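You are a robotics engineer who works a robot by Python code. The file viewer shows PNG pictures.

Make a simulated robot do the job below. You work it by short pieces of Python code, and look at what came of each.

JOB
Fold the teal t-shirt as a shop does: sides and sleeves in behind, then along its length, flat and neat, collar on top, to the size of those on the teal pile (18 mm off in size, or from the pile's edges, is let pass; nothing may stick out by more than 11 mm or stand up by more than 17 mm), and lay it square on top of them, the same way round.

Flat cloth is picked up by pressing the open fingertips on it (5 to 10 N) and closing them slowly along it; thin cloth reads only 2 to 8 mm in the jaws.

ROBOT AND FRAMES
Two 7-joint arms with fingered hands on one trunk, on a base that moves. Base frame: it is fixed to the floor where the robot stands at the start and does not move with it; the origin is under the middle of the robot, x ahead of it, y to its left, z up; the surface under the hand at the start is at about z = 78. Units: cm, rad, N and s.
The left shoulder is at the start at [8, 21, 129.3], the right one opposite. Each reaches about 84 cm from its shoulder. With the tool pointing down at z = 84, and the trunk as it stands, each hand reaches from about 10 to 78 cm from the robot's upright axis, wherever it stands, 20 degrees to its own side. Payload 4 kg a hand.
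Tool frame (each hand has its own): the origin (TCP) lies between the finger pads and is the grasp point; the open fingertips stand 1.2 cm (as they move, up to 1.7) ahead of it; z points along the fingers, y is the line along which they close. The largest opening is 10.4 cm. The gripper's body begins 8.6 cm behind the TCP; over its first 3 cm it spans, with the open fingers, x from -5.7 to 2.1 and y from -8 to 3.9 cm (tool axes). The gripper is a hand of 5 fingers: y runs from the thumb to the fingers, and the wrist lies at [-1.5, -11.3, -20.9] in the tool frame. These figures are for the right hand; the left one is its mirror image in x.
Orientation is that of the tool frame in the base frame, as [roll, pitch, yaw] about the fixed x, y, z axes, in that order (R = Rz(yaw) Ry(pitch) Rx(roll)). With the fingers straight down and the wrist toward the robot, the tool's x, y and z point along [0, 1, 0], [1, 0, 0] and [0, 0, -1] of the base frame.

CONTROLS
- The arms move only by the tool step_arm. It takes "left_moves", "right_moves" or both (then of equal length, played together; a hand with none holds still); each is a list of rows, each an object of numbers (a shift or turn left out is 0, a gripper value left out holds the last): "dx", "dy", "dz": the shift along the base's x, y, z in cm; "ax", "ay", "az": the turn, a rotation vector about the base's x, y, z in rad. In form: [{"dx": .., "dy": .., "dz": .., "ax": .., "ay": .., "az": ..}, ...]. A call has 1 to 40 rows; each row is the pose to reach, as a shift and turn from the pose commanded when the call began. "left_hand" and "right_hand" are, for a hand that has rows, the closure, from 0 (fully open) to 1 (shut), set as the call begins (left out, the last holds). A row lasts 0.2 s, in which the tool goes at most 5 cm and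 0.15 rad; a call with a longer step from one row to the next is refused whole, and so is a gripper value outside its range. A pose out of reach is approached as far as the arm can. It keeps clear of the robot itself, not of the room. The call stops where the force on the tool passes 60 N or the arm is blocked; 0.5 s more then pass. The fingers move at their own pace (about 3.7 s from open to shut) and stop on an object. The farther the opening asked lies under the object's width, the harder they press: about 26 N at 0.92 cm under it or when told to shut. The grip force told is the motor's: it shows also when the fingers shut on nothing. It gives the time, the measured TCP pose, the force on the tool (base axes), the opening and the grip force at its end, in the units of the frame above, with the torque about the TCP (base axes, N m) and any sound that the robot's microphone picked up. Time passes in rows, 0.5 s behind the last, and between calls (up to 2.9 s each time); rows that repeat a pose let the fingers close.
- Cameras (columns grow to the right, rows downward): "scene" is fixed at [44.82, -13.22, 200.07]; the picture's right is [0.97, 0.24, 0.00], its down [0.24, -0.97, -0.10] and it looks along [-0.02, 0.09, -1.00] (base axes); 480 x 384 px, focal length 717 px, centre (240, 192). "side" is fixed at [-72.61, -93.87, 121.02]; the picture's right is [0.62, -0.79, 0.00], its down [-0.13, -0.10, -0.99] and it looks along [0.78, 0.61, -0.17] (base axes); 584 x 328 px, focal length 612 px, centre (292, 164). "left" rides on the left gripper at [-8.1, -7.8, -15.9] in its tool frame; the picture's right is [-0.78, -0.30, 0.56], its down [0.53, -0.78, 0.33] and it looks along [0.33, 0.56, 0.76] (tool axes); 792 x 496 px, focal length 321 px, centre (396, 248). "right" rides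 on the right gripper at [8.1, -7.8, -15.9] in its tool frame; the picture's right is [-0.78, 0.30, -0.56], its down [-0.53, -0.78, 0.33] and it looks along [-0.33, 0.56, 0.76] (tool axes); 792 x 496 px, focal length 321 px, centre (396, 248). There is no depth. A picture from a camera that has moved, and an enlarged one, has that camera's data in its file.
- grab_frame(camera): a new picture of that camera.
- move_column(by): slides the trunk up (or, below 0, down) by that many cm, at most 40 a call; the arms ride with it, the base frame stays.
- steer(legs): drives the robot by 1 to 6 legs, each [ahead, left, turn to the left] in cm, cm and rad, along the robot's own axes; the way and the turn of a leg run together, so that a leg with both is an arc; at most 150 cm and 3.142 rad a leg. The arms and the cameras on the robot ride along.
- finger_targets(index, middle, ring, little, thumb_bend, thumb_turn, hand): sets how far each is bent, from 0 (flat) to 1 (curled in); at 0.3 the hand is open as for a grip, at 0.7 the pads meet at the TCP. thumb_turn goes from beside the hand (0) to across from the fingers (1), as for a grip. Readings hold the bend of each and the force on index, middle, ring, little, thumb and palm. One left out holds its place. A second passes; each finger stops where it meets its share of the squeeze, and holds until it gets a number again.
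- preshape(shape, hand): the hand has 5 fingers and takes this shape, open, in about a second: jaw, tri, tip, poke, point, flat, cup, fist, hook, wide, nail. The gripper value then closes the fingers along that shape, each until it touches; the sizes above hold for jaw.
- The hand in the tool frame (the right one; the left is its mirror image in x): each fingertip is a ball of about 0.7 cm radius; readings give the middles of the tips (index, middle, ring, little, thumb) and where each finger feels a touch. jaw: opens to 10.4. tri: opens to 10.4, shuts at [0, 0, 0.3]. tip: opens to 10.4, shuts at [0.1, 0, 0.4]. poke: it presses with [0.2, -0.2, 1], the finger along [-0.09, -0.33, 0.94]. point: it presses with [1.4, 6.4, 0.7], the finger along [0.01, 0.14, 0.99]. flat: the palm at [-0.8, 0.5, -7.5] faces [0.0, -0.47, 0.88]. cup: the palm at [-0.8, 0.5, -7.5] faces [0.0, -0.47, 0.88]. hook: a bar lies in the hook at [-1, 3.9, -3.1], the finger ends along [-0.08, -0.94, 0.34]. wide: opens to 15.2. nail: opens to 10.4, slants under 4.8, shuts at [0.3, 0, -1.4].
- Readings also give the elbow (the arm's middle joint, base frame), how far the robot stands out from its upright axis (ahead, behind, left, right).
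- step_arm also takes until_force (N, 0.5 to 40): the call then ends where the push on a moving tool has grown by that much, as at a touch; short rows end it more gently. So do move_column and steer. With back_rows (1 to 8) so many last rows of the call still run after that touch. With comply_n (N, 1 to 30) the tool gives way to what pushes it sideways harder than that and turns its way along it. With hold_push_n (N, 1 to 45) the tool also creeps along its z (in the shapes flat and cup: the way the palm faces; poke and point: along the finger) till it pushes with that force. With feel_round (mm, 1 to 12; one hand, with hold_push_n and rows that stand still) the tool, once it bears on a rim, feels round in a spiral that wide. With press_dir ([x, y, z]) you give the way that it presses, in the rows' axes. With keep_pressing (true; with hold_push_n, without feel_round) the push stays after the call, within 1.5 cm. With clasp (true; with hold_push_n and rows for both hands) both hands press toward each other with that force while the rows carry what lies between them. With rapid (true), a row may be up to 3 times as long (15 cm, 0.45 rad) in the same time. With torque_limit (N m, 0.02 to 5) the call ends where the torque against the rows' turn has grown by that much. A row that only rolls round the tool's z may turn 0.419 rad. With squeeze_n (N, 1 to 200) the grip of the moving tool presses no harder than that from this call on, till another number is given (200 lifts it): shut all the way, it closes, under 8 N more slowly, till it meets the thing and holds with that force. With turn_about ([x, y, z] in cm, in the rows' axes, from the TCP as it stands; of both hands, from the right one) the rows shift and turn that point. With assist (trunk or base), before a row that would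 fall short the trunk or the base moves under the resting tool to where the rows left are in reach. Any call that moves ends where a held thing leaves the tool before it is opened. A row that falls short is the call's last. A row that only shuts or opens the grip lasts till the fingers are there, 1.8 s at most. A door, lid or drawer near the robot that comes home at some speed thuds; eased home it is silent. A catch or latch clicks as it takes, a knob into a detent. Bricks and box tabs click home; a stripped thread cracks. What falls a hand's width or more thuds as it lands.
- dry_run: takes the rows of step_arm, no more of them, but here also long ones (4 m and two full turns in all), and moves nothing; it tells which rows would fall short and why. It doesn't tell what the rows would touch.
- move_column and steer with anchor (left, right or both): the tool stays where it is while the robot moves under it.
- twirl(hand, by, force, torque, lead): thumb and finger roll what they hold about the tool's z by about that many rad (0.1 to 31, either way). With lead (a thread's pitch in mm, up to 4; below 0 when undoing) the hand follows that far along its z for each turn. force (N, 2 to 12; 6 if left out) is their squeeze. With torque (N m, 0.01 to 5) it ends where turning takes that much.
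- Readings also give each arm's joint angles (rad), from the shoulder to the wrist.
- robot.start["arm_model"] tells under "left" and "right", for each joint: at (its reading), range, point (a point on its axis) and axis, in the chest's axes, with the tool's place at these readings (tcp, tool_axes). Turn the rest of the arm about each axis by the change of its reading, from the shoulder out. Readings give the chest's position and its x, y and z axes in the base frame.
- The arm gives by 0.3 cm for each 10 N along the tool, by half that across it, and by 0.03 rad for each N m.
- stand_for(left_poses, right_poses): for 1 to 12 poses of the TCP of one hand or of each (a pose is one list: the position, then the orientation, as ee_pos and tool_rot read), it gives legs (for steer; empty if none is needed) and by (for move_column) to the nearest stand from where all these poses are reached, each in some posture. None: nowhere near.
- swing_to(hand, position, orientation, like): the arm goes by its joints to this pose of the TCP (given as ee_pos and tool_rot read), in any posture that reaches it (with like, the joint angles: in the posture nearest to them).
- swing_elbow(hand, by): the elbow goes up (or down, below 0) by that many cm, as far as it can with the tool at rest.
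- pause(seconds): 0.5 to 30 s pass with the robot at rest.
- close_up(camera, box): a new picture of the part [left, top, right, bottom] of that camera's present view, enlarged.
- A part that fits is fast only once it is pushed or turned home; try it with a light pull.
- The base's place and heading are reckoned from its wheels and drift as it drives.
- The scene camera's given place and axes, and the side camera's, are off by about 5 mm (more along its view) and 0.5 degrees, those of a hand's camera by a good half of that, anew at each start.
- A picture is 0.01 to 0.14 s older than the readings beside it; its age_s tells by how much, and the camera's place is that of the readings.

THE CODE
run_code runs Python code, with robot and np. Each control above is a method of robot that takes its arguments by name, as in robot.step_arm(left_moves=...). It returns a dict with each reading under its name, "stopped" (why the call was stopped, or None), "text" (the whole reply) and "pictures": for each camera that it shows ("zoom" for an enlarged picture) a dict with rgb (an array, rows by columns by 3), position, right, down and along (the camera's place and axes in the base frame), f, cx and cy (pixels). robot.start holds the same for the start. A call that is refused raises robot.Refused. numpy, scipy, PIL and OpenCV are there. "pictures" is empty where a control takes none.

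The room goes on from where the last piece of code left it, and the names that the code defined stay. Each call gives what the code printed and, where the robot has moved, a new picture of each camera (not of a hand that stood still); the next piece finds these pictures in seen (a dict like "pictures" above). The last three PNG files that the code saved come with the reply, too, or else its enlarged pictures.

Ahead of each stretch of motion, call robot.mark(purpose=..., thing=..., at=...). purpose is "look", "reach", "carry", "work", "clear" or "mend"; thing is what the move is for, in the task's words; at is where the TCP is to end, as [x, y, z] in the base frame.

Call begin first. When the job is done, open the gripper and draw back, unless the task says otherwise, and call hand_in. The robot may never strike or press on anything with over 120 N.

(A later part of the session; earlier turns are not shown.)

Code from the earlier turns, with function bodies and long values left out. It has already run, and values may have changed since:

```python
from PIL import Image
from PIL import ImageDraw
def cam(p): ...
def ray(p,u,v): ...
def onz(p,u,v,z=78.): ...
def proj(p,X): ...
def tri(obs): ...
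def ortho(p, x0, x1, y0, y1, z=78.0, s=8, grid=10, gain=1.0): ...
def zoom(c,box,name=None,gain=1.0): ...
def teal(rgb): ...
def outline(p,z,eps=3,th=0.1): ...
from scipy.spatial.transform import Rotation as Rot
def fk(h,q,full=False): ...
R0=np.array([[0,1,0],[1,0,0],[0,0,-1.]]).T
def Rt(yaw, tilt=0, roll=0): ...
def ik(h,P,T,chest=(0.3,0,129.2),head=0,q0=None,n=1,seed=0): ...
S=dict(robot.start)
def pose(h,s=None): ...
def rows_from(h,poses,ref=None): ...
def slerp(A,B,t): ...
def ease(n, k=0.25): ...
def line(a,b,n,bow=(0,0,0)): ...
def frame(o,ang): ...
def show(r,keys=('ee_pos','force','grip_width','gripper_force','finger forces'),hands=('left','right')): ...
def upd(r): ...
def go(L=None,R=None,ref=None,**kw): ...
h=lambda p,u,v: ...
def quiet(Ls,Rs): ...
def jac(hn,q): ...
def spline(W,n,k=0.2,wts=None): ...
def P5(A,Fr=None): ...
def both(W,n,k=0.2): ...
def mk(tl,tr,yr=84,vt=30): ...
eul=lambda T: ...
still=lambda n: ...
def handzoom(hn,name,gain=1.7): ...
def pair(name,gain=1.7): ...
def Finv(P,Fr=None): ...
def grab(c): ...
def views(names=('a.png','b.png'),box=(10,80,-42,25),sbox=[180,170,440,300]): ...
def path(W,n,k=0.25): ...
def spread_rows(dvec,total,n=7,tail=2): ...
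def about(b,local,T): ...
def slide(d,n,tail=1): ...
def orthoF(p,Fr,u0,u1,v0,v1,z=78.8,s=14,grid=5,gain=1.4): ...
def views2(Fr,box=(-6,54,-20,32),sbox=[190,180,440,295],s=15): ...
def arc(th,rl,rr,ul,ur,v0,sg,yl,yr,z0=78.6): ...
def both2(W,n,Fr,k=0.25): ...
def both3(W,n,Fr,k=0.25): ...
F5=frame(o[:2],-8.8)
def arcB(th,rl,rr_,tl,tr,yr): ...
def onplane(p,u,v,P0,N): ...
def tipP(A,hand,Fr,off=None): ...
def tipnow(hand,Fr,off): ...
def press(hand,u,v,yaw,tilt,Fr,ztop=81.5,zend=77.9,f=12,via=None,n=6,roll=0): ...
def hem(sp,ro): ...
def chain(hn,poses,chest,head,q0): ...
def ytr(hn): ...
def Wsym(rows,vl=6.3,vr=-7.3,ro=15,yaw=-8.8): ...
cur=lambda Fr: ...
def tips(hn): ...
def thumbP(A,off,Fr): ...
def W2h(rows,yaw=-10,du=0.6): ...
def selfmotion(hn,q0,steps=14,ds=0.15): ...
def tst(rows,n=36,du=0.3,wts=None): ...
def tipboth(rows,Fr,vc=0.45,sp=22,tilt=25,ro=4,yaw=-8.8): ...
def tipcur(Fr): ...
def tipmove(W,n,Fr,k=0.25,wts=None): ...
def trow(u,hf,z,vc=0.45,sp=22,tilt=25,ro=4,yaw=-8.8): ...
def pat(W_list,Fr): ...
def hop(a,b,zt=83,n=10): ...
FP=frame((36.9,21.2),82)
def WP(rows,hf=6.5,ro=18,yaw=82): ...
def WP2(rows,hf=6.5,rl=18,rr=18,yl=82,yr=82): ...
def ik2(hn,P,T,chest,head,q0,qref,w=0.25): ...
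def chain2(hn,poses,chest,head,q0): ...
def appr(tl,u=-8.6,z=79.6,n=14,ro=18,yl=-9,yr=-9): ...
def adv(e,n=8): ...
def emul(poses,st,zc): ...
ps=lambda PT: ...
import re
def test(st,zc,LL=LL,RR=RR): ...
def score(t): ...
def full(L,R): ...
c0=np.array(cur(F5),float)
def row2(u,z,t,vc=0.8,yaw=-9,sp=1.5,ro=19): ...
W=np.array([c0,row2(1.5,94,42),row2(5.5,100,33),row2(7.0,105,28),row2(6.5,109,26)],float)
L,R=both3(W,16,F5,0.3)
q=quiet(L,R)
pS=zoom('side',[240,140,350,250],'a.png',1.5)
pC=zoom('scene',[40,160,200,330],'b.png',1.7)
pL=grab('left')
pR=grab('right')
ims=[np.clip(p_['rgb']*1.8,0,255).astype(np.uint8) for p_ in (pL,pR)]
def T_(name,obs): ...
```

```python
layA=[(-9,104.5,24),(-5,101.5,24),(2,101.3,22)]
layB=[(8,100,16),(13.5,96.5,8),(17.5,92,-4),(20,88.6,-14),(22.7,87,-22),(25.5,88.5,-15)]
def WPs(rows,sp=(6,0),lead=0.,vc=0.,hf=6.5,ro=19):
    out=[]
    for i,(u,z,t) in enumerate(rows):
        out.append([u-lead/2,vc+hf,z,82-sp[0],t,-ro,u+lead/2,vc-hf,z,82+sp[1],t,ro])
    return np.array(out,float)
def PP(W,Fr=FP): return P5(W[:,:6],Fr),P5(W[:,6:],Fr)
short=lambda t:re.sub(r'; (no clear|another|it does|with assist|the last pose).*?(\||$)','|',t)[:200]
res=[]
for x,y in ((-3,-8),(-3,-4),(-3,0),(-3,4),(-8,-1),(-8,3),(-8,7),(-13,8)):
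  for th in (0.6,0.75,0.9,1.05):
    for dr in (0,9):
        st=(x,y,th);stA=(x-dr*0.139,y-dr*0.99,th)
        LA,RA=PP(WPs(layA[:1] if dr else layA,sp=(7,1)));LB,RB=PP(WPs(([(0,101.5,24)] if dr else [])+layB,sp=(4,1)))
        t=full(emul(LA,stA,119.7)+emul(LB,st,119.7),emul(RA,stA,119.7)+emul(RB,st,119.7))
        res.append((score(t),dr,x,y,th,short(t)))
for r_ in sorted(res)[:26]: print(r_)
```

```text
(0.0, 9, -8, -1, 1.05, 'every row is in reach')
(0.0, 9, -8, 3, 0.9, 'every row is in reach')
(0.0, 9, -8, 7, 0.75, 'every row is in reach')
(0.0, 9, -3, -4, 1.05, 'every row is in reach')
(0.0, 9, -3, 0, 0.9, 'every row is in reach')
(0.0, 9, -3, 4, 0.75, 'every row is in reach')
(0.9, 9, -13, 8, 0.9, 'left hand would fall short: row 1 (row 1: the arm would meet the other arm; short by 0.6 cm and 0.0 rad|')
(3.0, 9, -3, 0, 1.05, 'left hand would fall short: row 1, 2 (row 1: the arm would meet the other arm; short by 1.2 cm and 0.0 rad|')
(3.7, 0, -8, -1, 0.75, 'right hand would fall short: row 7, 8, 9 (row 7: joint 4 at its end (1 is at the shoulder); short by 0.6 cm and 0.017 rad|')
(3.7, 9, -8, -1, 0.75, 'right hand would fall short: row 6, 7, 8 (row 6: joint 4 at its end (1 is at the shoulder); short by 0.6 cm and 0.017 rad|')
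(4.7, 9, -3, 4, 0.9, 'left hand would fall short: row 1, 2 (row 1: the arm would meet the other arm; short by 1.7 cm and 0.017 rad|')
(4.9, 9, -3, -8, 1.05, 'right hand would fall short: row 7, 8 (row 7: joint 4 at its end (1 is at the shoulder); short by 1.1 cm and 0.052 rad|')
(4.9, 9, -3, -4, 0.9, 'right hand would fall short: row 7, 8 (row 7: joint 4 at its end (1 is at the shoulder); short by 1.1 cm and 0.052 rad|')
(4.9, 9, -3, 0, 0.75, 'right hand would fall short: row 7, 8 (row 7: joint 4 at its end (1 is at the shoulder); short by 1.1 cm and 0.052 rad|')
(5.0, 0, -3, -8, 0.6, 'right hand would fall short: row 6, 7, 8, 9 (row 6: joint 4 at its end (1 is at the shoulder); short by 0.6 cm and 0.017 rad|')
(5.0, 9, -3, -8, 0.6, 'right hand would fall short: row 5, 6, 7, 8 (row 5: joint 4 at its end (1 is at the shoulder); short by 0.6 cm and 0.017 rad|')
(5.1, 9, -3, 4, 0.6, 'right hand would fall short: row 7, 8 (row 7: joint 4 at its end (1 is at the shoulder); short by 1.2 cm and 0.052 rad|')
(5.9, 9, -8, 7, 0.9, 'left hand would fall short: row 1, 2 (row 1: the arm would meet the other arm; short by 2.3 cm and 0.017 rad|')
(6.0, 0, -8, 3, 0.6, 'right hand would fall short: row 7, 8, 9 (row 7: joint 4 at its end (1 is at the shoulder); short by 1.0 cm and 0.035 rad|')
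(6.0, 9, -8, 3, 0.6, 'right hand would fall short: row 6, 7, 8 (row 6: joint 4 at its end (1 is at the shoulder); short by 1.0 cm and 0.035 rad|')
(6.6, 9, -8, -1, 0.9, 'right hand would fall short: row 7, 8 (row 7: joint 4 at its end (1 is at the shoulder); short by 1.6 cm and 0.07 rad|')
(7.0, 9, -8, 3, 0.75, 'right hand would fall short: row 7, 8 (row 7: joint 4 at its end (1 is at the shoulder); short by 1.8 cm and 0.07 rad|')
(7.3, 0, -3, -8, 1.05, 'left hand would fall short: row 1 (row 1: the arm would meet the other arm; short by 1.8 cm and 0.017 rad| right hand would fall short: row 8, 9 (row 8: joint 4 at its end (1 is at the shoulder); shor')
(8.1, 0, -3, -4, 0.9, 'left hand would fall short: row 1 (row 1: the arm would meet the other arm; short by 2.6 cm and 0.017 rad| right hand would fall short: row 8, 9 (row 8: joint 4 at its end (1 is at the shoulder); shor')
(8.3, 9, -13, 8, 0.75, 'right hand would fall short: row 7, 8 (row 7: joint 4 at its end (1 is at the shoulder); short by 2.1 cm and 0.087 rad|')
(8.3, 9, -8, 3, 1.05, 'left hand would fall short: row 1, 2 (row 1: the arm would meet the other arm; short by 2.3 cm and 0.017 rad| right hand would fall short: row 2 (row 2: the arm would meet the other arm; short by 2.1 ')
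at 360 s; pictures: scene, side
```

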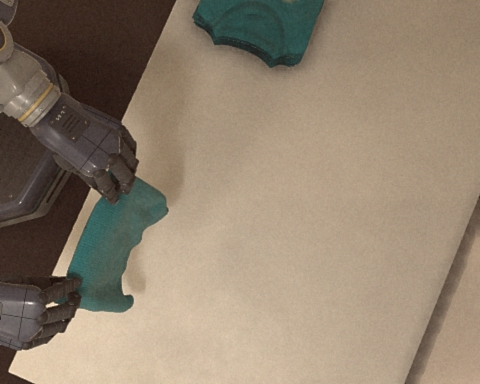

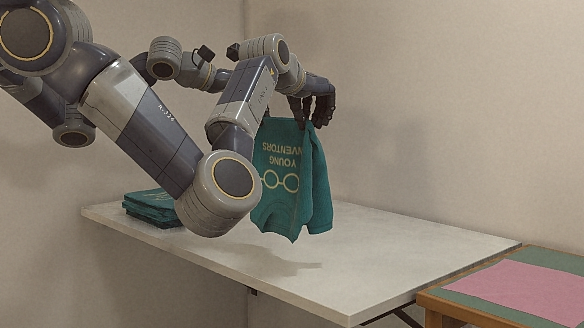

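```python
def layB2(te): return [(8,100,16),(13.5,96.5,6),(17.5,92,-8),(20,88.6,te+8),(22.7,87,te),(25.5,88.3,te+6)]
res=[]
for x,y,th in ((-3,2,0.9),(-3,4,0.9),(-3,6,0.85),(-3,3,0.95),(-3,1,1.0),(-3,6,0.8),(-2,5,0.9),(-5,6,0.85)):
  for te in (-22,-32,-42):
    for zc in (119.4,115):
        st=(x,y,th)
        LA,RA=PP(WPs([(3,101.2,24)],sp=(6,1)));LB,RB=PP(WPs(layB2(te),sp=(3,1)))
        t=full(emul(LA,st,zc)+emul(LB,st,zc),emul(RA,st,zc)+emul(RB,st,zc))
        res.append((score(t),te,x,y,th,zc,short(t)[:150]))
for r_ in sorted(res)[:34]: print(r_)
```

```text
(0.0, -32, -5, 6, 0.85, 115, 'every row is in reach')
(0.0, -32, -5, 6, 0.85, 119.4, 'every row is in reach')
(0.0, -32, -3, 1, 1.0, 115, 'every row is in reach')
(0.0, -32, -3, 1, 1.0, 119.4, 'every row is in reach')
(0.0, -32, -3, 2, 0.9, 115, 'every row is in reach')
(0.0, -32, -3, 3, 0.95, 115, 'every row is in reach')
(0.0, -32, -3, 3, 0.95, 119.4, 'every row is in reach')
(0.0, -32, -3, 4, 0.9, 115, 'every row is in reach')
(0.0, -32, -3, 4, 0.9, 119.4, 'every row is in reach')
(0.0, -32, -3, 6, 0.8, 115, 'every row is in reach')
(0.0, -32, -3, 6, 0.8, 119.4, 'every row is in reach')
(0.0, -32, -3, 6, 0.85, 115, 'every row is in reach')
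(0.0, -32, -3, 6, 0.85, 119.4, 'every row is in reach')
(0.0, -32, -2, 5, 0.9, 115, 'every row is in reach')
(0.0, -32, -2, 5, 0.9, 119.4, 'every row is in reach')
(0.0, -22, -5, 6, 0.85, 115, 'every row is in reach')
(0.0, -22, -5, 6, 0.85, 119.4, 'every row is in reach')
(0.0, -22, -3, 1, 1.0, 115, 'every row is in reach')
(0.0, -22, -3, 1, 1.0, 119.4, 'every row is in reach')
(0.0, -22, -3, 2, 0.9, 115, 'every row is in reach')
(0.0, -22, -3, 2, 0.9, 119.4, 'every row is in reach')
(0.0, -22, -3, 3, 0.95, 115, 'every row is in reach')
(0.0, -22, -3, 3, 0.95, 119.4, 'every row is in reach')
(0.0, -22, -3, 4, 0.9, 115, 'every row is in reach')
(0.0, -22, -3, 4, 0.9, 119.4, 'every row is in reach')
(0.0, -22, -3, 6, 0.8, 115, 'every row is in reach')
(0.0, -22, -3, 6, 0.8, 119.4, 'every row is in reach')
(0.0, -22, -3, 6, 0.85, 115, 'every row is in reach')
(0.0, -22, -3, 6, 0.85, 119.4, 'every row is in reach')
(0.0, -22, -2, 5, 0.9, 115, 'every row is in reach')
(0.0, -22, -2, 5, 0.9, 119.4, 'every row is in reach')
(2.1, -42, -2, 5, 0.9, 119.4, 'right hand would fall short: row 6, 7 (row 6: joint 4 at its end (1 is at the shoulder); short by 0.4 cm and 0.017 rad|')
(2.2, -42, -2, 5, 0.9, 115, 'right hand would fall short: row 7 (row 7: joint 4 at its end (1 is at the shoulder); short by 1.2 cm and 0.035 rad|')
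(2.5, -42, -3, 6, 0.85, 115, 'right hand would fall short: row 6, 7 (row 6: joint 4 at its end (1 is at the shoulder); short by 0.6 cm and 0.017 rad|')
at 360 s; pictures: scene, side
```

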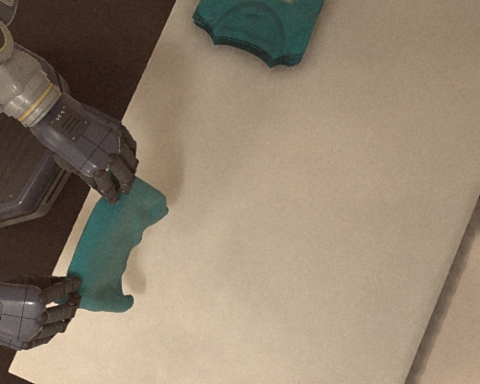

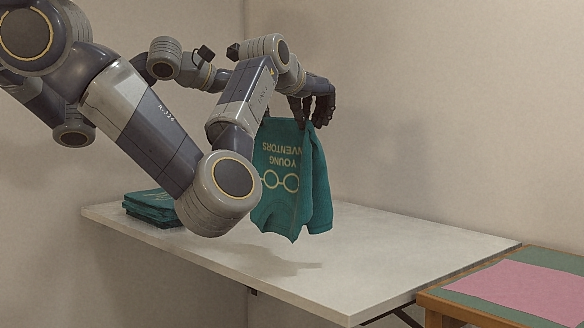

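```python
B0=np.array(S['robot x, y, heading']);zc0=S['chest position'][2];print(B0,zc0)
stB=(-3.5,4.5,0.88);stA=(stB[0]-14*0.139,stB[1]-14*0.99,0.88)
LA,RA=PP(WPs([(3,101.2,24)],sp=(5,1)))
(Pl_,Tl_),(Pr_,Tr_)=emul(LA,stB,zc0-4.8)[0],emul(RA,stB,zc0-4.8)[0]
def ytrT(T):
    e=Rot.from_matrix(T@R0.T).as_euler('xyz',degrees=True);return [e[2],-e[1],e[0]]
e=np.array([*Finv(Pl_,F5),*ytrT(Tl_),*Finv(Pr_,F5),*ytrT(Tr_)]);print(e)
c0=np.array(cur(F5),float)
# interpolate about the midpoint so the grip spacing stays 13 cm
L,R=[],[]
for s in ease(16,0.35):
    a=c0+(e-c0)*s;m=(a[:3]+a[6:9])/2;d=a[:3]-a[6:9];d*=6.5/np.linalg.norm(d)
    L.append((F5(*(m+d)),Rt(*a[3:6])));R.append((F5(*(m-d)),Rt(*a[9:12])))
q=quiet(L,R);print(q)
def arcleg(b0,b1):
    dth=b1[2]-b0[2];d=Rot.from_euler('z',-b0[2]).as_matrix()[:2,:2]@(np.array(b1[:2])-np.array(b0[:2]))
    V=np.eye(2) if abs(dth)<1e-4 else np.array([[np.sin(dth),-(1-np.cos(dth))],[1-np.cos(dth),np.sin(dth)]])/dth
    return [*map(float,np.linalg.solve(V,d)),float(dth)]
leg=arcleg(B0,stA);print(leg)
mid=(L[-1][0]+R[-1][0])/2;rel=Rot.from_euler('z',-B0[2]).as_matrix()[:2,:2]@(mid[:2]-B0[:2]);print('rel',rel)
for s in np.linspace(0.1,1,10):
    th=leg[2]*s;V=np.array([[np.sin(th),-(1-np.cos(th))],[1-np.cos(th),np.sin(th)]])/th
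    b=B0[:2]+Rot.from_euler('z',B0[2]).as_matrix()[:2,:2]@V@np.array(leg[:2])*s
    hpos=b+Rot.from_euler('z',B0[2]+th).as_matrix()[:2,:2]@rel;print(np.round(b,1),np.round(hpos,1),Finv([*hpos,0],FP)[:2])
```

```text
[-31.41    2.39   -0.278] 124.27
[-16.98        -7.84       106.          10.65148732  24.
 -19.         -11.6        -19.68       106.          16.65148732
  24.          19.        ]
every row is in reach
[22.55220234199013, -20.0193646410489, 1.158]
rel [ 41.16662294 -18.92764058]
[-29.6  -0.1] [  7.9 -25.4] [-50.16  22.21]
[-27.6  -2.3] [ 12.6 -23.1] [-47.24  17.87]
[-25.3  -4.3] [ 17.  -20.3] [-43.84  13.89]
[-22.8  -6. ] [ 21.1 -17. ] [-40.    10.33]
[-20.2  -7.4] [ 24.7 -13.2] [-35.78   7.24]
[-17.4  -8.4] [27.9 -9.1] [-31.23   4.66]
[-14.4  -9.2] [30.6 -4.6] [-26.41   2.62]
[-11.5  -9.6] [32.8  0.2] [-21.38   1.15]
[-8.4 -9.6] [34.4  5.2] [-16.22   0.27]
[-5.4 -9.4] [35.4 10.3] [-11.  -0.]
at 360 s; pictures: scene, side
```

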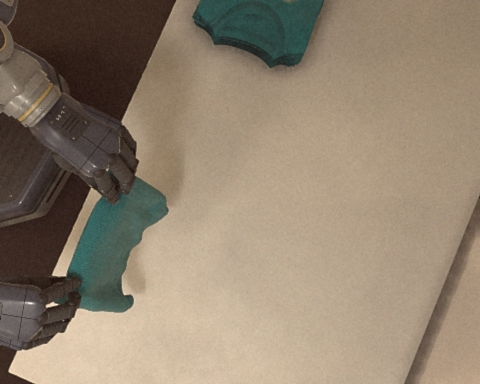

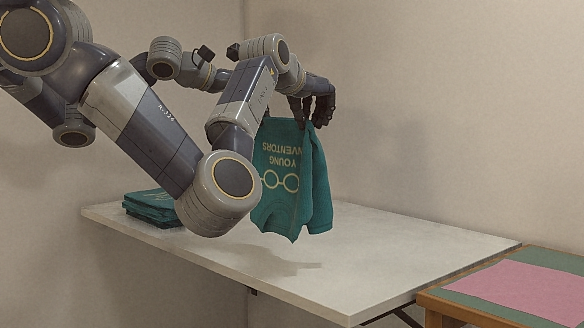

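```python
robot.mark(purpose='carry',thing='teal t-shirt (to the teal pile)',at=FP(-11,6.5,106).tolist())
r=go(L,R)
print(S['left_joint angles'],S['right_joint angles'],S['left_elbow'],S['right_elbow'],S['stands out'])
if r['stopped'] is None and min(S['left_elbow'][2],S['right_elbow'][2])>90 and min(S['left_gripper_force'],S['right_gripper_force'])>4:
    r=upd(robot.steer(legs=[leg]));show(r);print(S['robot x, y, heading'],cur(FP));print(r['text'][:300])
```

```text
t 364.4 stopped None chest [-31.23, 2.23, 124.18]
  left {'ee_pos': [1.21, -20.95, 106.01], 'force': [0.1, -2.6, -1.7], 'grip_width': 0.0, 'gripper_force': 8.1, 'finger forces': [0.0, 0.0, 0.0, 0.0, 0.1, 0.0]}
  right {'ee_pos': [4.77, -33.43, 105.98], 'force': [1.6, 0.3, 0.3], 'grip_width': 0.0, 'gripper_force': 8.4, 'finger forces': [0.0, 0.1, 0.1, 0.0, 0.1, 0.0]}
[-0.88, 0.663, -0.578, 1.689, -0.876, -2.014, 1.377] [1.346, 0.672, -0.881, 1.848, 1.525, -1.464, -0.421] [-10.0, 5.3, 99.5] [-31.9, -37.5, 99.9] [49.0, 27.0, 30.0, 47.0]
t 367.9 stopped None chest [-5.16, -8.87, 124.17]
  left {'ee_pos': [28.7, 11.96, 105.97], 'force': [2.4, -0.6, -0.3], 'grip_width': 0.0, 'gripper_force': 7.9, 'finger forces': [0.0, 0.0, 0.0, 0.1, 0.0, 0.0]}
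  right {'ee_pos': [41.51, 10.36, 105.94], 'force': [0.5, 1.4, -0.2], 'grip_width': 0.0, 'gripper_force': 8.0, 'finger forces': [0.0, 0.1, 0.1, 0.0, 0.0, 0.0]}
[-5.59, -8.63, 0.894] [np.float64(-10.29), np.float64(6.83), np.float64(105.97), np.float64(77.90509939409704), np.float64(23.903250159402532), np.float64(-19.11236559226517), np.float64(-10.09), np.float64(-6.07), np.float64(105.94), np.float64(83.4811017673468), np.float64(23.89269247071592), np.float64(19.61712567276891)]
time_s: 367.9
left_ee_pos: [28.7, 11.96, 105.97]
left_tool_rot: [2.703, 0.304, 2.791]
left_force: [2.4, -0.6, -0.3]
left_moment: [0.17, 0.08, 0.3]
left_grip_width: 0.0
left_gripper_force: 7.9
left_shape: jaw
left_bend: [0.7, 0.7, 0.72, 0.72, 0.7, 1.0]
left_finger forces: [0.0, 0.0, 0.0, 0.1, 0.0, 0.
at 368 s; pictures: scene, right, left, side
```

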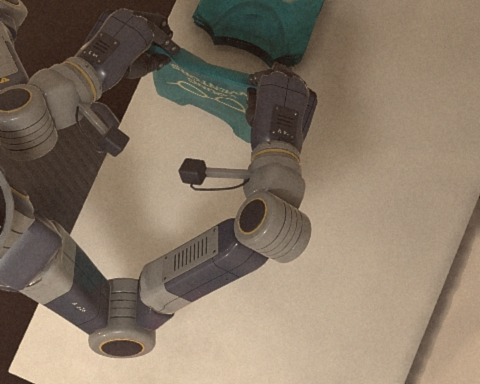

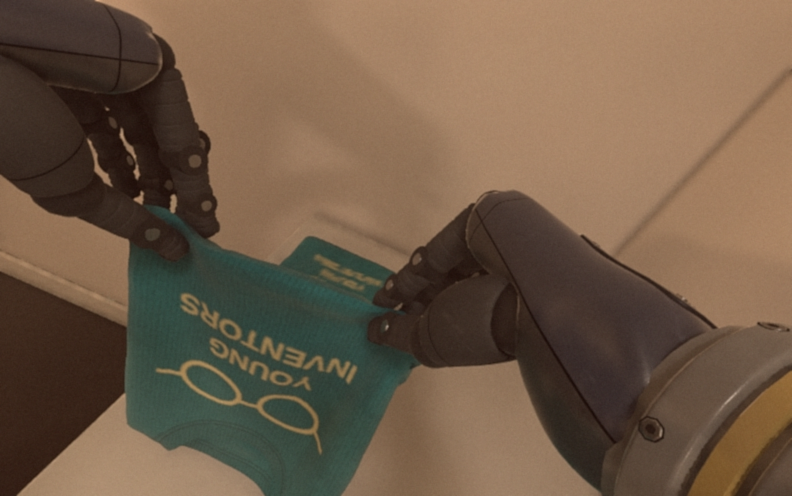

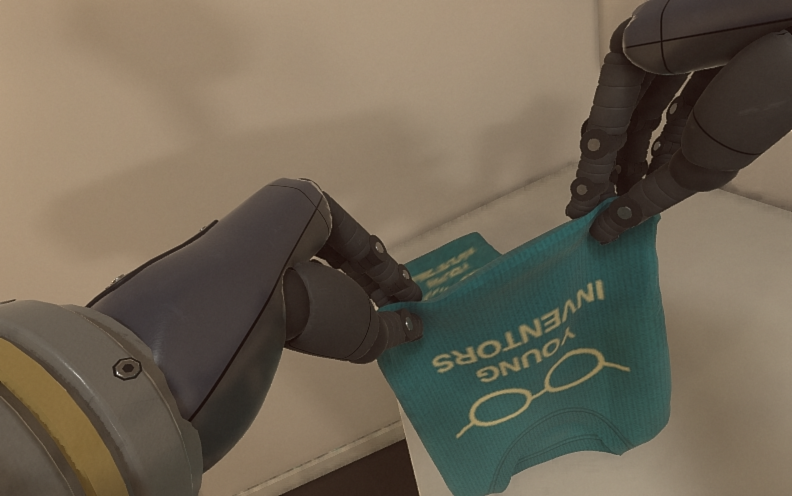

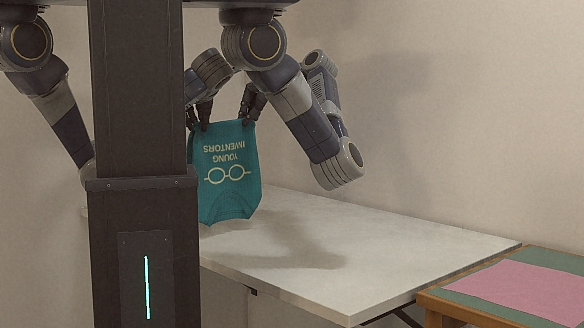

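```python
pz=zoom('scene',[120,0,340,150])
im=Image.fromarray(np.clip(pz['rgb']*2.0,0,255).astype(np.uint8));sc=1300/im.size[0];im=im.resize((1300,int(im.size[1]*sc)),Image.BICUBIC);D=ImageDraw.Draw(im)
for hn in ('left','right'):
    for t in tips(hn):
        x,y=proj(pz,t)*sc;rr=0.7*pz['f']/(200-t[2])*sc;D.ellipse([x-rr,y-rr,x+rr,y+rr],outline=(255,255,0))
    pc=grab(hn);x,y=proj(pz,pc['position'])*sc;D.ellipse([x-4,y-4,x+4,y+4],fill=(255,0,255))
for u in (0,5):
  for v in np.arange(-10,10.1,2.5):
    x,y=proj(pz,FP(u,v,83.3))*sc;D.ellipse([x-2,y-2,x+2,y+2],fill=(255,0,0))
im.save('a.png')
zL=zoom('left',[390,215,530,315],'b.png',2.0);zR=zoom('right',[265,215,405,315],'c.png',2.0)
print(zL['rgb'].shape,pz['rgb'].shape,sc)
```

```text
(496, 792, 3) (384, 480, 3) 2.7083333333333335
at 370 s; pictures: a.png, b.png, c.png
```

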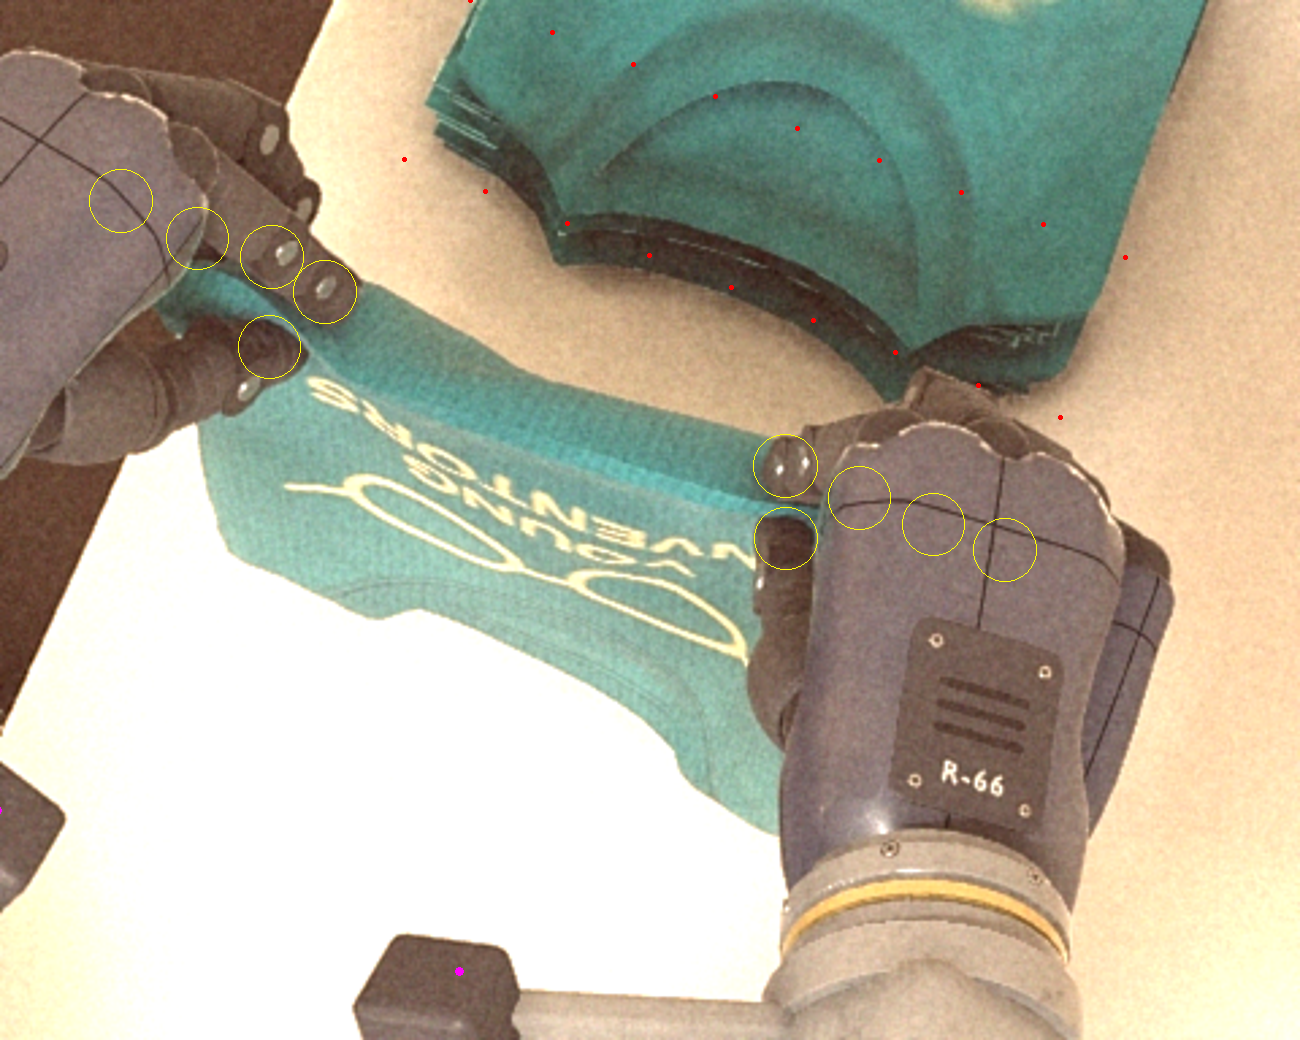

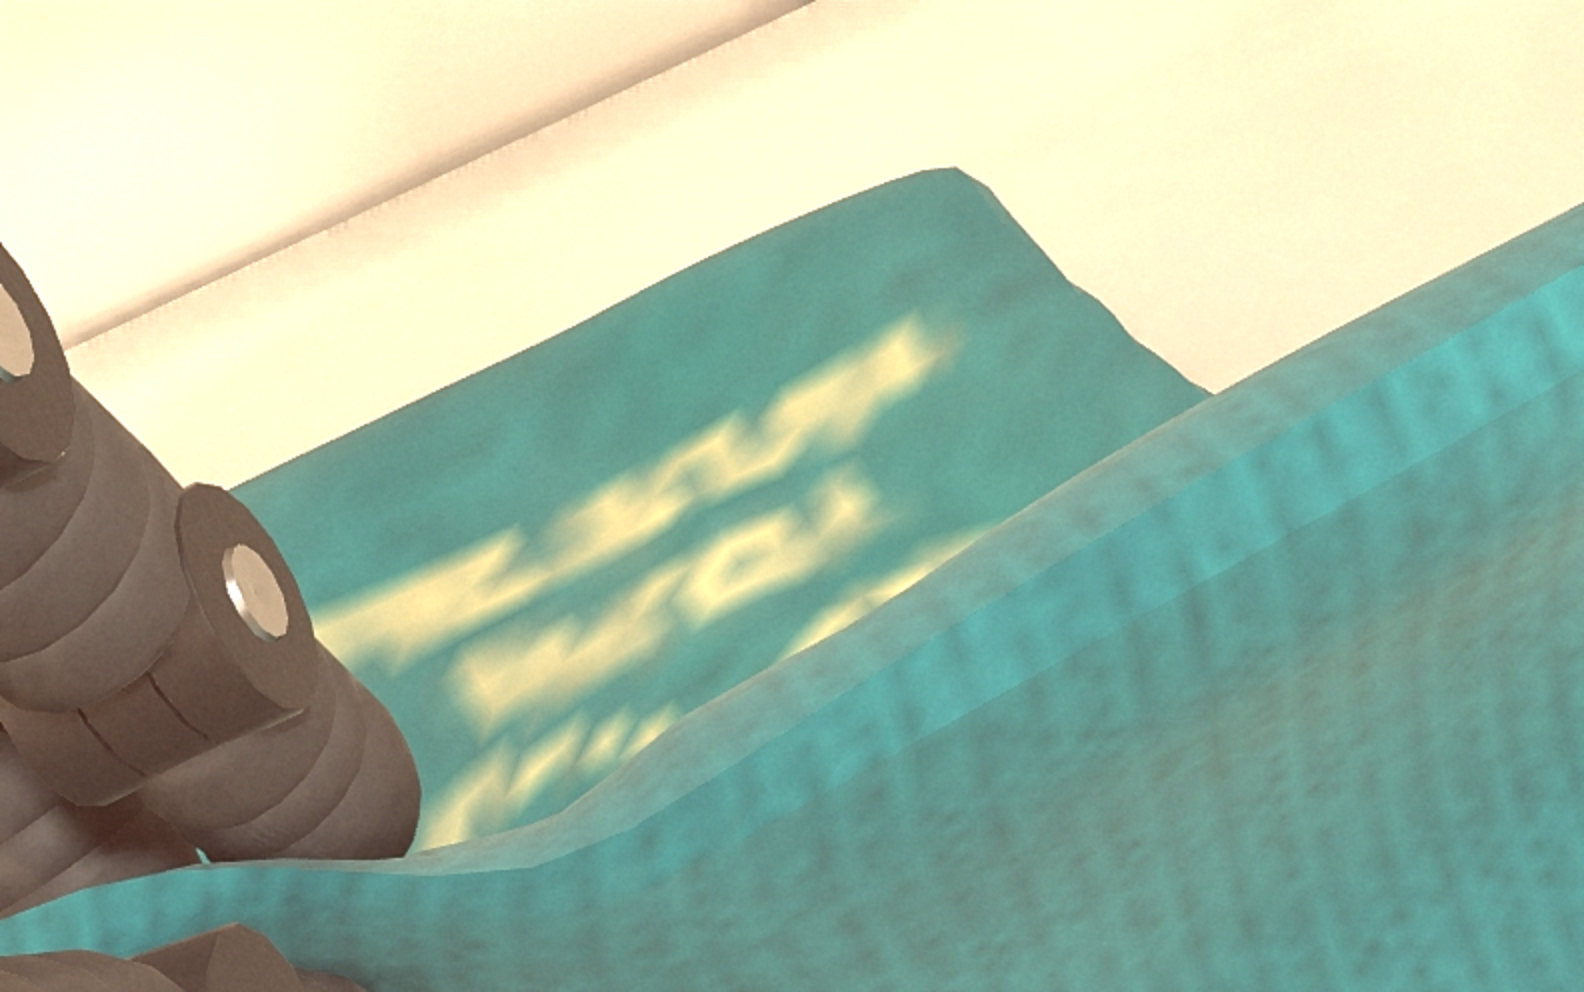

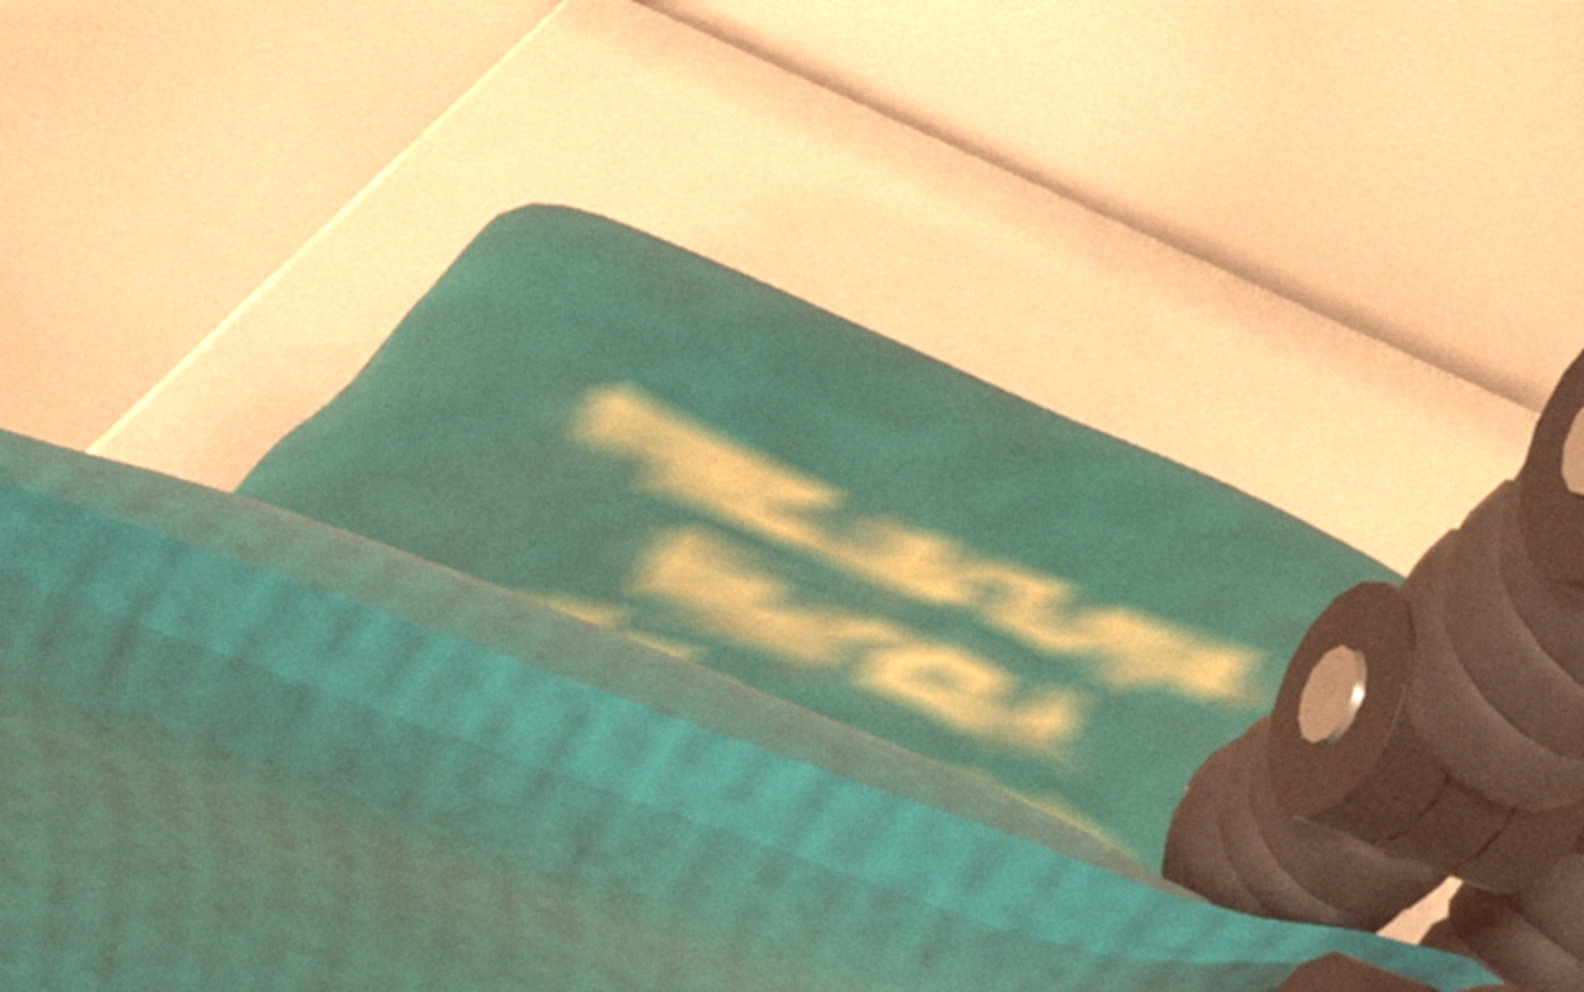

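```python
for z in (83.0,83.5,84.0):
    print(z,'L',[Finv(onz(zL,x/2,y/2,z),FP)[:2].tolist() for x,y in ((955,168),(990,190),(600,318),(230,488),(1070,282),(1215,393),(915,315),(740,413),(520,528),(745,562))])
    print(z,'R',[Finv(onz(zR,x/2,y/2,z),FP)[:2].tolist() for x,y in ((535,204),(498,216),(1000,385),(1400,578),(350,385),(240,488),(630,384),(845,490),(1075,582),(1260,652),(948,684))])
X,res=tri([(zL,745/2,562/2),(zR,948/2,684/2)]);print('O',Finv(X,FP),res)
a=orthoF(zL,FP,8,32,-15,15,z=83.7,s=24,gain=1.8);b=orthoF(zR,FP,8,32,-15,15,z=83.7,s=24,gain=1.8)
Image.fromarray(np.hstack([np.array(a),np.array(b)])).save('a.png')
orthoF(grab('scene'),FP,-6,16,-15,15,z=83.3,s=30,gain=1.9).save('b.png')
```

```text
83.0 L [[24.99, -9.4], [23.86, -9.59], [25.6, -2.05], [25.82, 5.86], [20.29, -9.42], [15.91, -9.85], [21.38, -6.84], [21.01, -3.13], [20.75, 1.4], [17.21, -1.63]]
83.0 R [[24.29, 9.32], [23.48, 9.7], [24.97, 0.03], [24.47, -8.44], [17.43, 9.65], [14.04, 9.87], [20.49, 5.79], [20.18, 1.51], [20.4, -2.88], [20.69, -6.43], [16.53, -1.69]]
83.5 L [[24.3, -9.19], [23.18, -9.38], [24.89, -1.95], [25.12, 5.86], [19.66, -9.21], [15.34, -9.64], [20.74, -6.67], [20.37, -3.01], [20.12, 1.46], [16.62, -1.53]]
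83.5 R [[23.61, 9.14], [22.81, 9.51], [24.29, -0.03], [23.79, -8.38], [16.84, 9.46], [13.51, 9.68], [19.86, 5.65], [19.56, 1.44], [19.78, -2.9], [20.06, -6.4], [15.96, -1.72]]
84.0 L [[23.6, -8.99], [22.5, -9.17], [24.19, -1.84], [24.41, 5.85], [19.03, -9.01], [14.77, -9.43], [20.09, -6.5], [19.73, -2.89], [19.48, 1.51], [16.04, -1.43]]
84.0 R [[22.93, 8.95], [22.14, 9.32], [23.6, -0.09], [23.1, -8.32], [16.26, 9.27], [12.97, 9.48], [19.23, 5.52], [18.93, 1.36], [19.15, -2.91], [19.43, -6.37], [15.38, -1.75]]
O [17.09 -1.65 82.81] [array([3.5, 5.7]), array([ 2.3, -6.3])]
at 370 s; pictures: a.png, b.png
```

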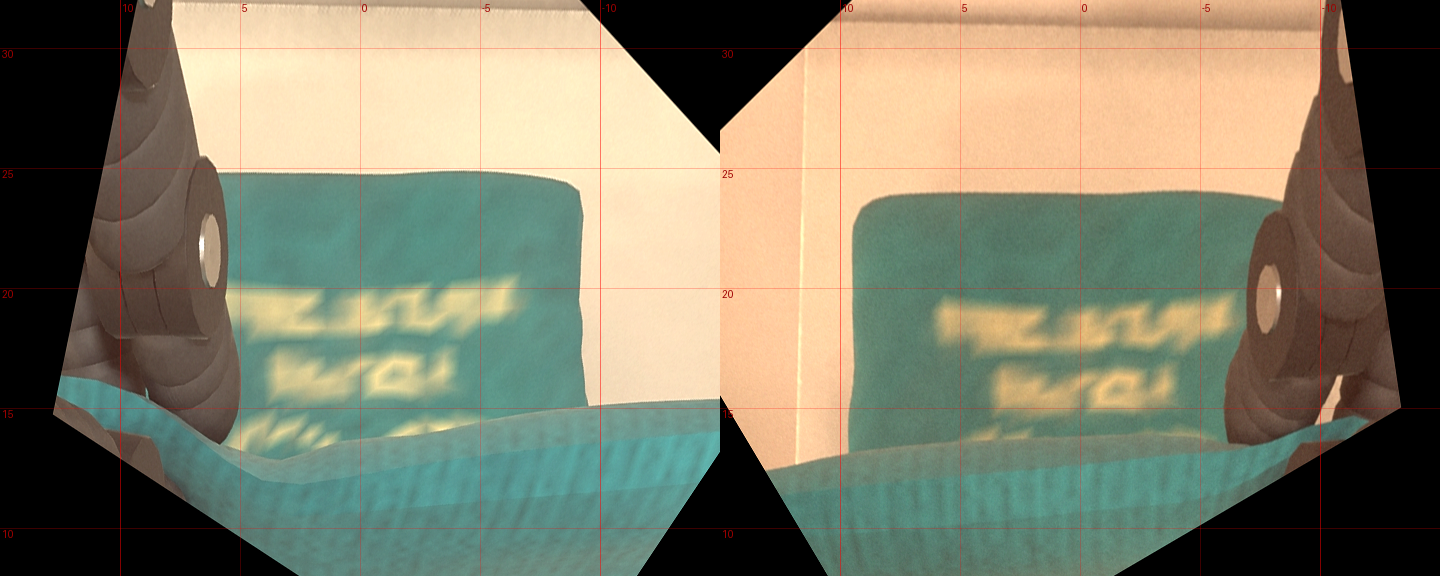

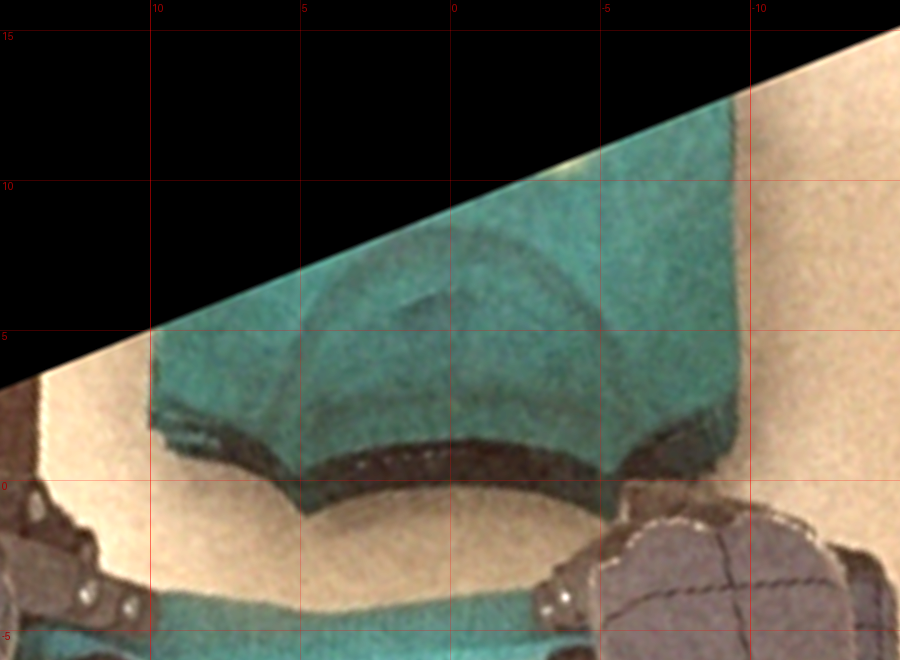

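```python
print(S['left_elbow'],S['right_elbow'])
robot.mark(purpose='carry',thing='teal t-shirt (draw it over the collar end of the teal pile)',at=FP(3,6.5,101.2).tolist())
r=upd(robot.move_column(by=-4.8));show(r)
c=np.array(cur(FP),float);um,vm=(c[0]+c[6])/2,(c[1]+c[7])/2
b=np.array(S['robot x, y, heading']);d=(FP(3.0,0.05,0)-FP(um,vm,0))[:2]
dl=Rot.from_euler('z',-b[2]).as_matrix()[:2,:2]@d;print(um,vm,dl)
r=upd(robot.steer(legs=[[float(dl[0]),float(dl[1]),0.0]]));show(r);print(S['robot x, y, heading'],np.round(cur(FP),2))
zoom('scene',[130,0,350,140],'a.png',1.9)
zoom('side',[120,110,300,250],'b.png',1.5)
```

```text
[0.1, 11.7, 99.5] [30.9, -25.0, 99.9]
t 370.9 stopped None chest [-5.41, -8.98, 119.4]
  left {'ee_pos': [28.59, 11.83, 101.26], 'force': [2.4, 0.6, -0.2], 'grip_width': 0.0, 'gripper_force': 8.1, 'finger forces': [0.1, 0.0, 0.1, 0.1, 0.1, 0.0]}
  right {'ee_pos': [41.37, 10.23, 101.25], 'force': [0.4, 1.6, -0.8], 'grip_width': 0.0, 'gripper_force': 8.0, 'finger forces': [0.1, 0.0, 0.1, 0.0, 0.1, 0.0]}
-10.34 0.48999999999999977 [11.68634873  6.44813565]
t 373.2 stopped None chest [-2.92, 4.34, 119.4]
  left {'ee_pos': [31.07, 25.14, 101.21], 'force': [2.6, 0.5, -1.6], 'grip_width': 0.0, 'gripper_force': 7.9, 'finger forces': [0.0, 0.1, 0.0, 0.0, 0.0, 0.0]}
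  right {'ee_pos': [43.87, 23.53, 101.21], 'force': [1.8, 2.3, 1.0], 'grip_width': 0.0, 'gripper_force': 8.1, 'finger forces': [0.1, 0.0, 0.1, 0.0, 0.0, 0.0]}
[-3.19, 4.03, 0.891] [  3.09   6.32 101.21  77.92  24.02 -19.07   3.28  -6.58 101.21  83.37
  24.02  19.51]
at 373 s; pictures: scene, right, left, side, a.png, b.png
```

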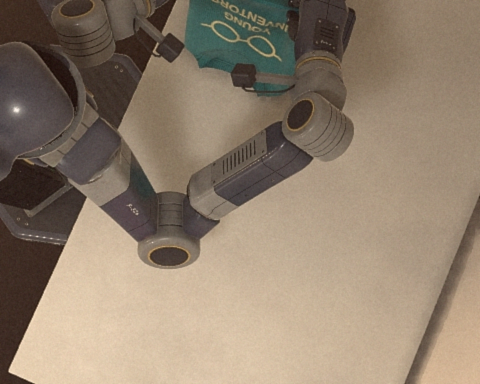

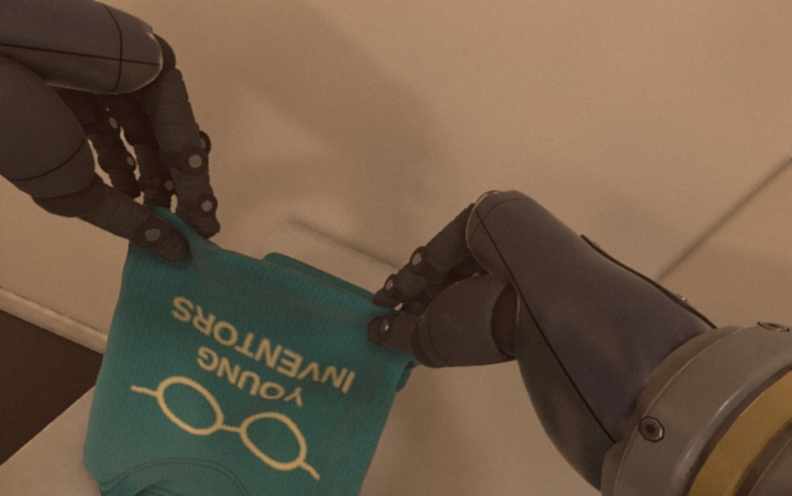

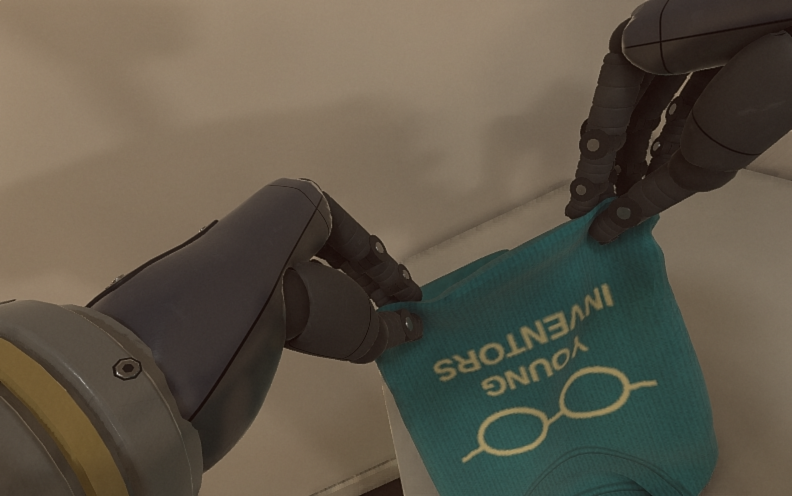

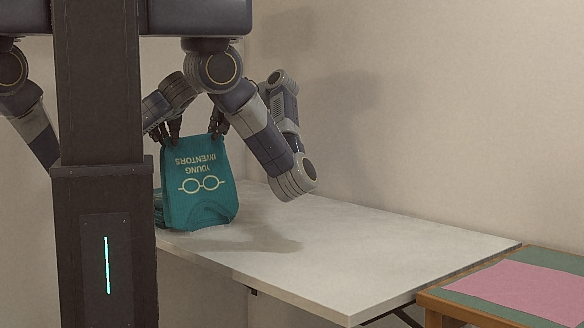

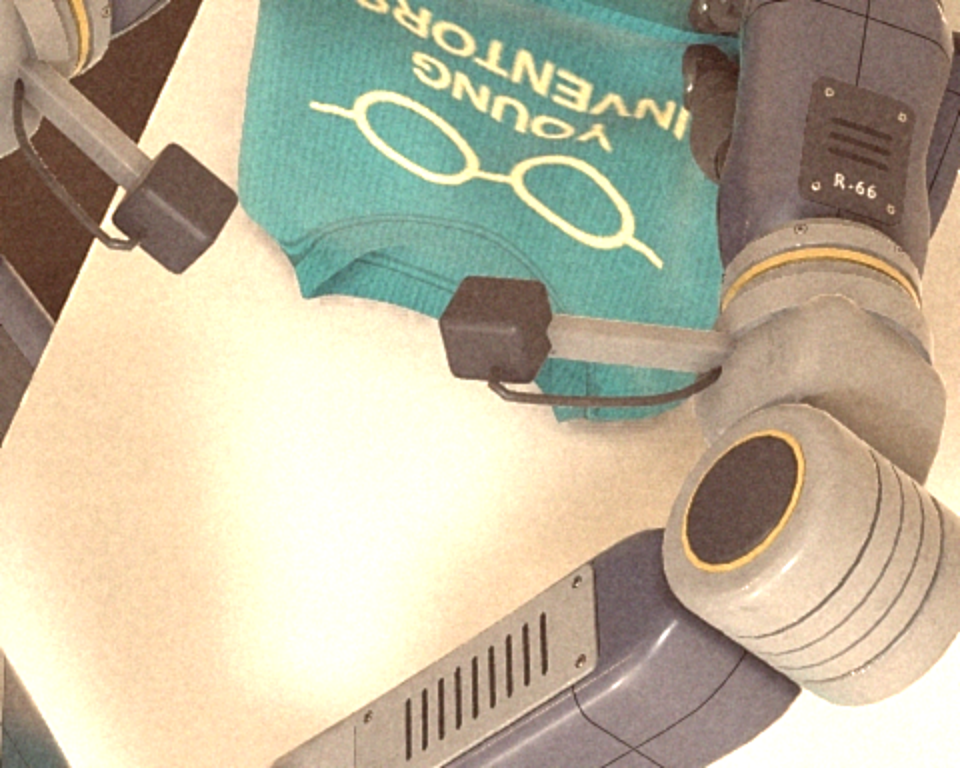

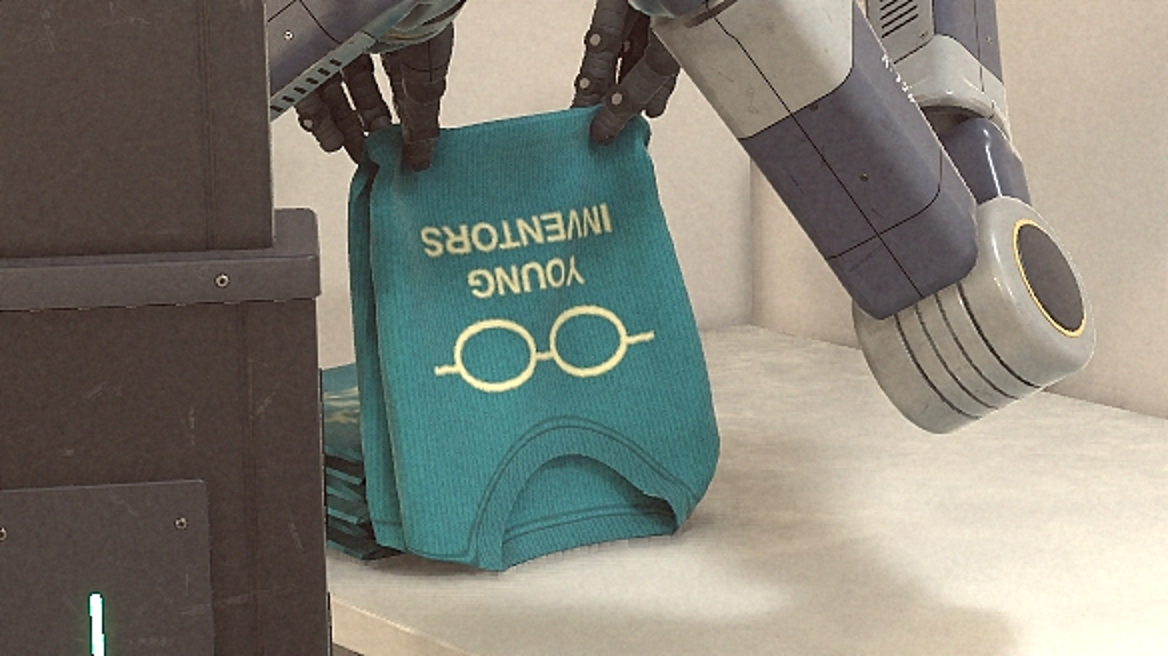

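```python
pz=zoom('scene',[240,0,360,90])
im=Image.fromarray(np.clip(pz['rgb']*2.0,0,255).astype(np.uint8));sc=2;im=im.resize((960,768),Image.BICUBIC);D=ImageDraw.Draw(im)
for t in tips('right'):
    x,y=proj(pz,t)*sc;rr=0.7*pz['f']/(200-t[2])*sc;D.ellipse([x-rr,y-rr,x+rr,y+rr],outline=(255,255,0))
im.save('a.png')
a=orthoF(zoom('left',[400,215,560,315]),FP,16,32,-15,15,z=83.7,s=24,gain=2.2);b=orthoF(zoom('right',[230,215,390,315]),FP,16,32,-15,15,z=83.7,s=24,gain=2.2)
Image.fromarray(np.hstack([np.array(a),np.array(b)])).save('b.png')
W=np.vstack([cur(FP),WPs([(8,100.2,15),(12.5,97.3,3),(16,93.5,-10)],sp=(3,1),vc=0.05)])
L,R=both3(W,16,FP,0.3)
W2=np.vstack([W[-1],WPs([(19,90,-22),(22.7,87,-32),(25.5,88.3,-26)],sp=(2,1),vc=0.05)])
L2,R2=both3(W2,10,FP,0.3)
print(quiet(L+L2,R+R2))
```

```text
every row is in reach
at 373 s; pictures: scene, side, a.png, b.png
```

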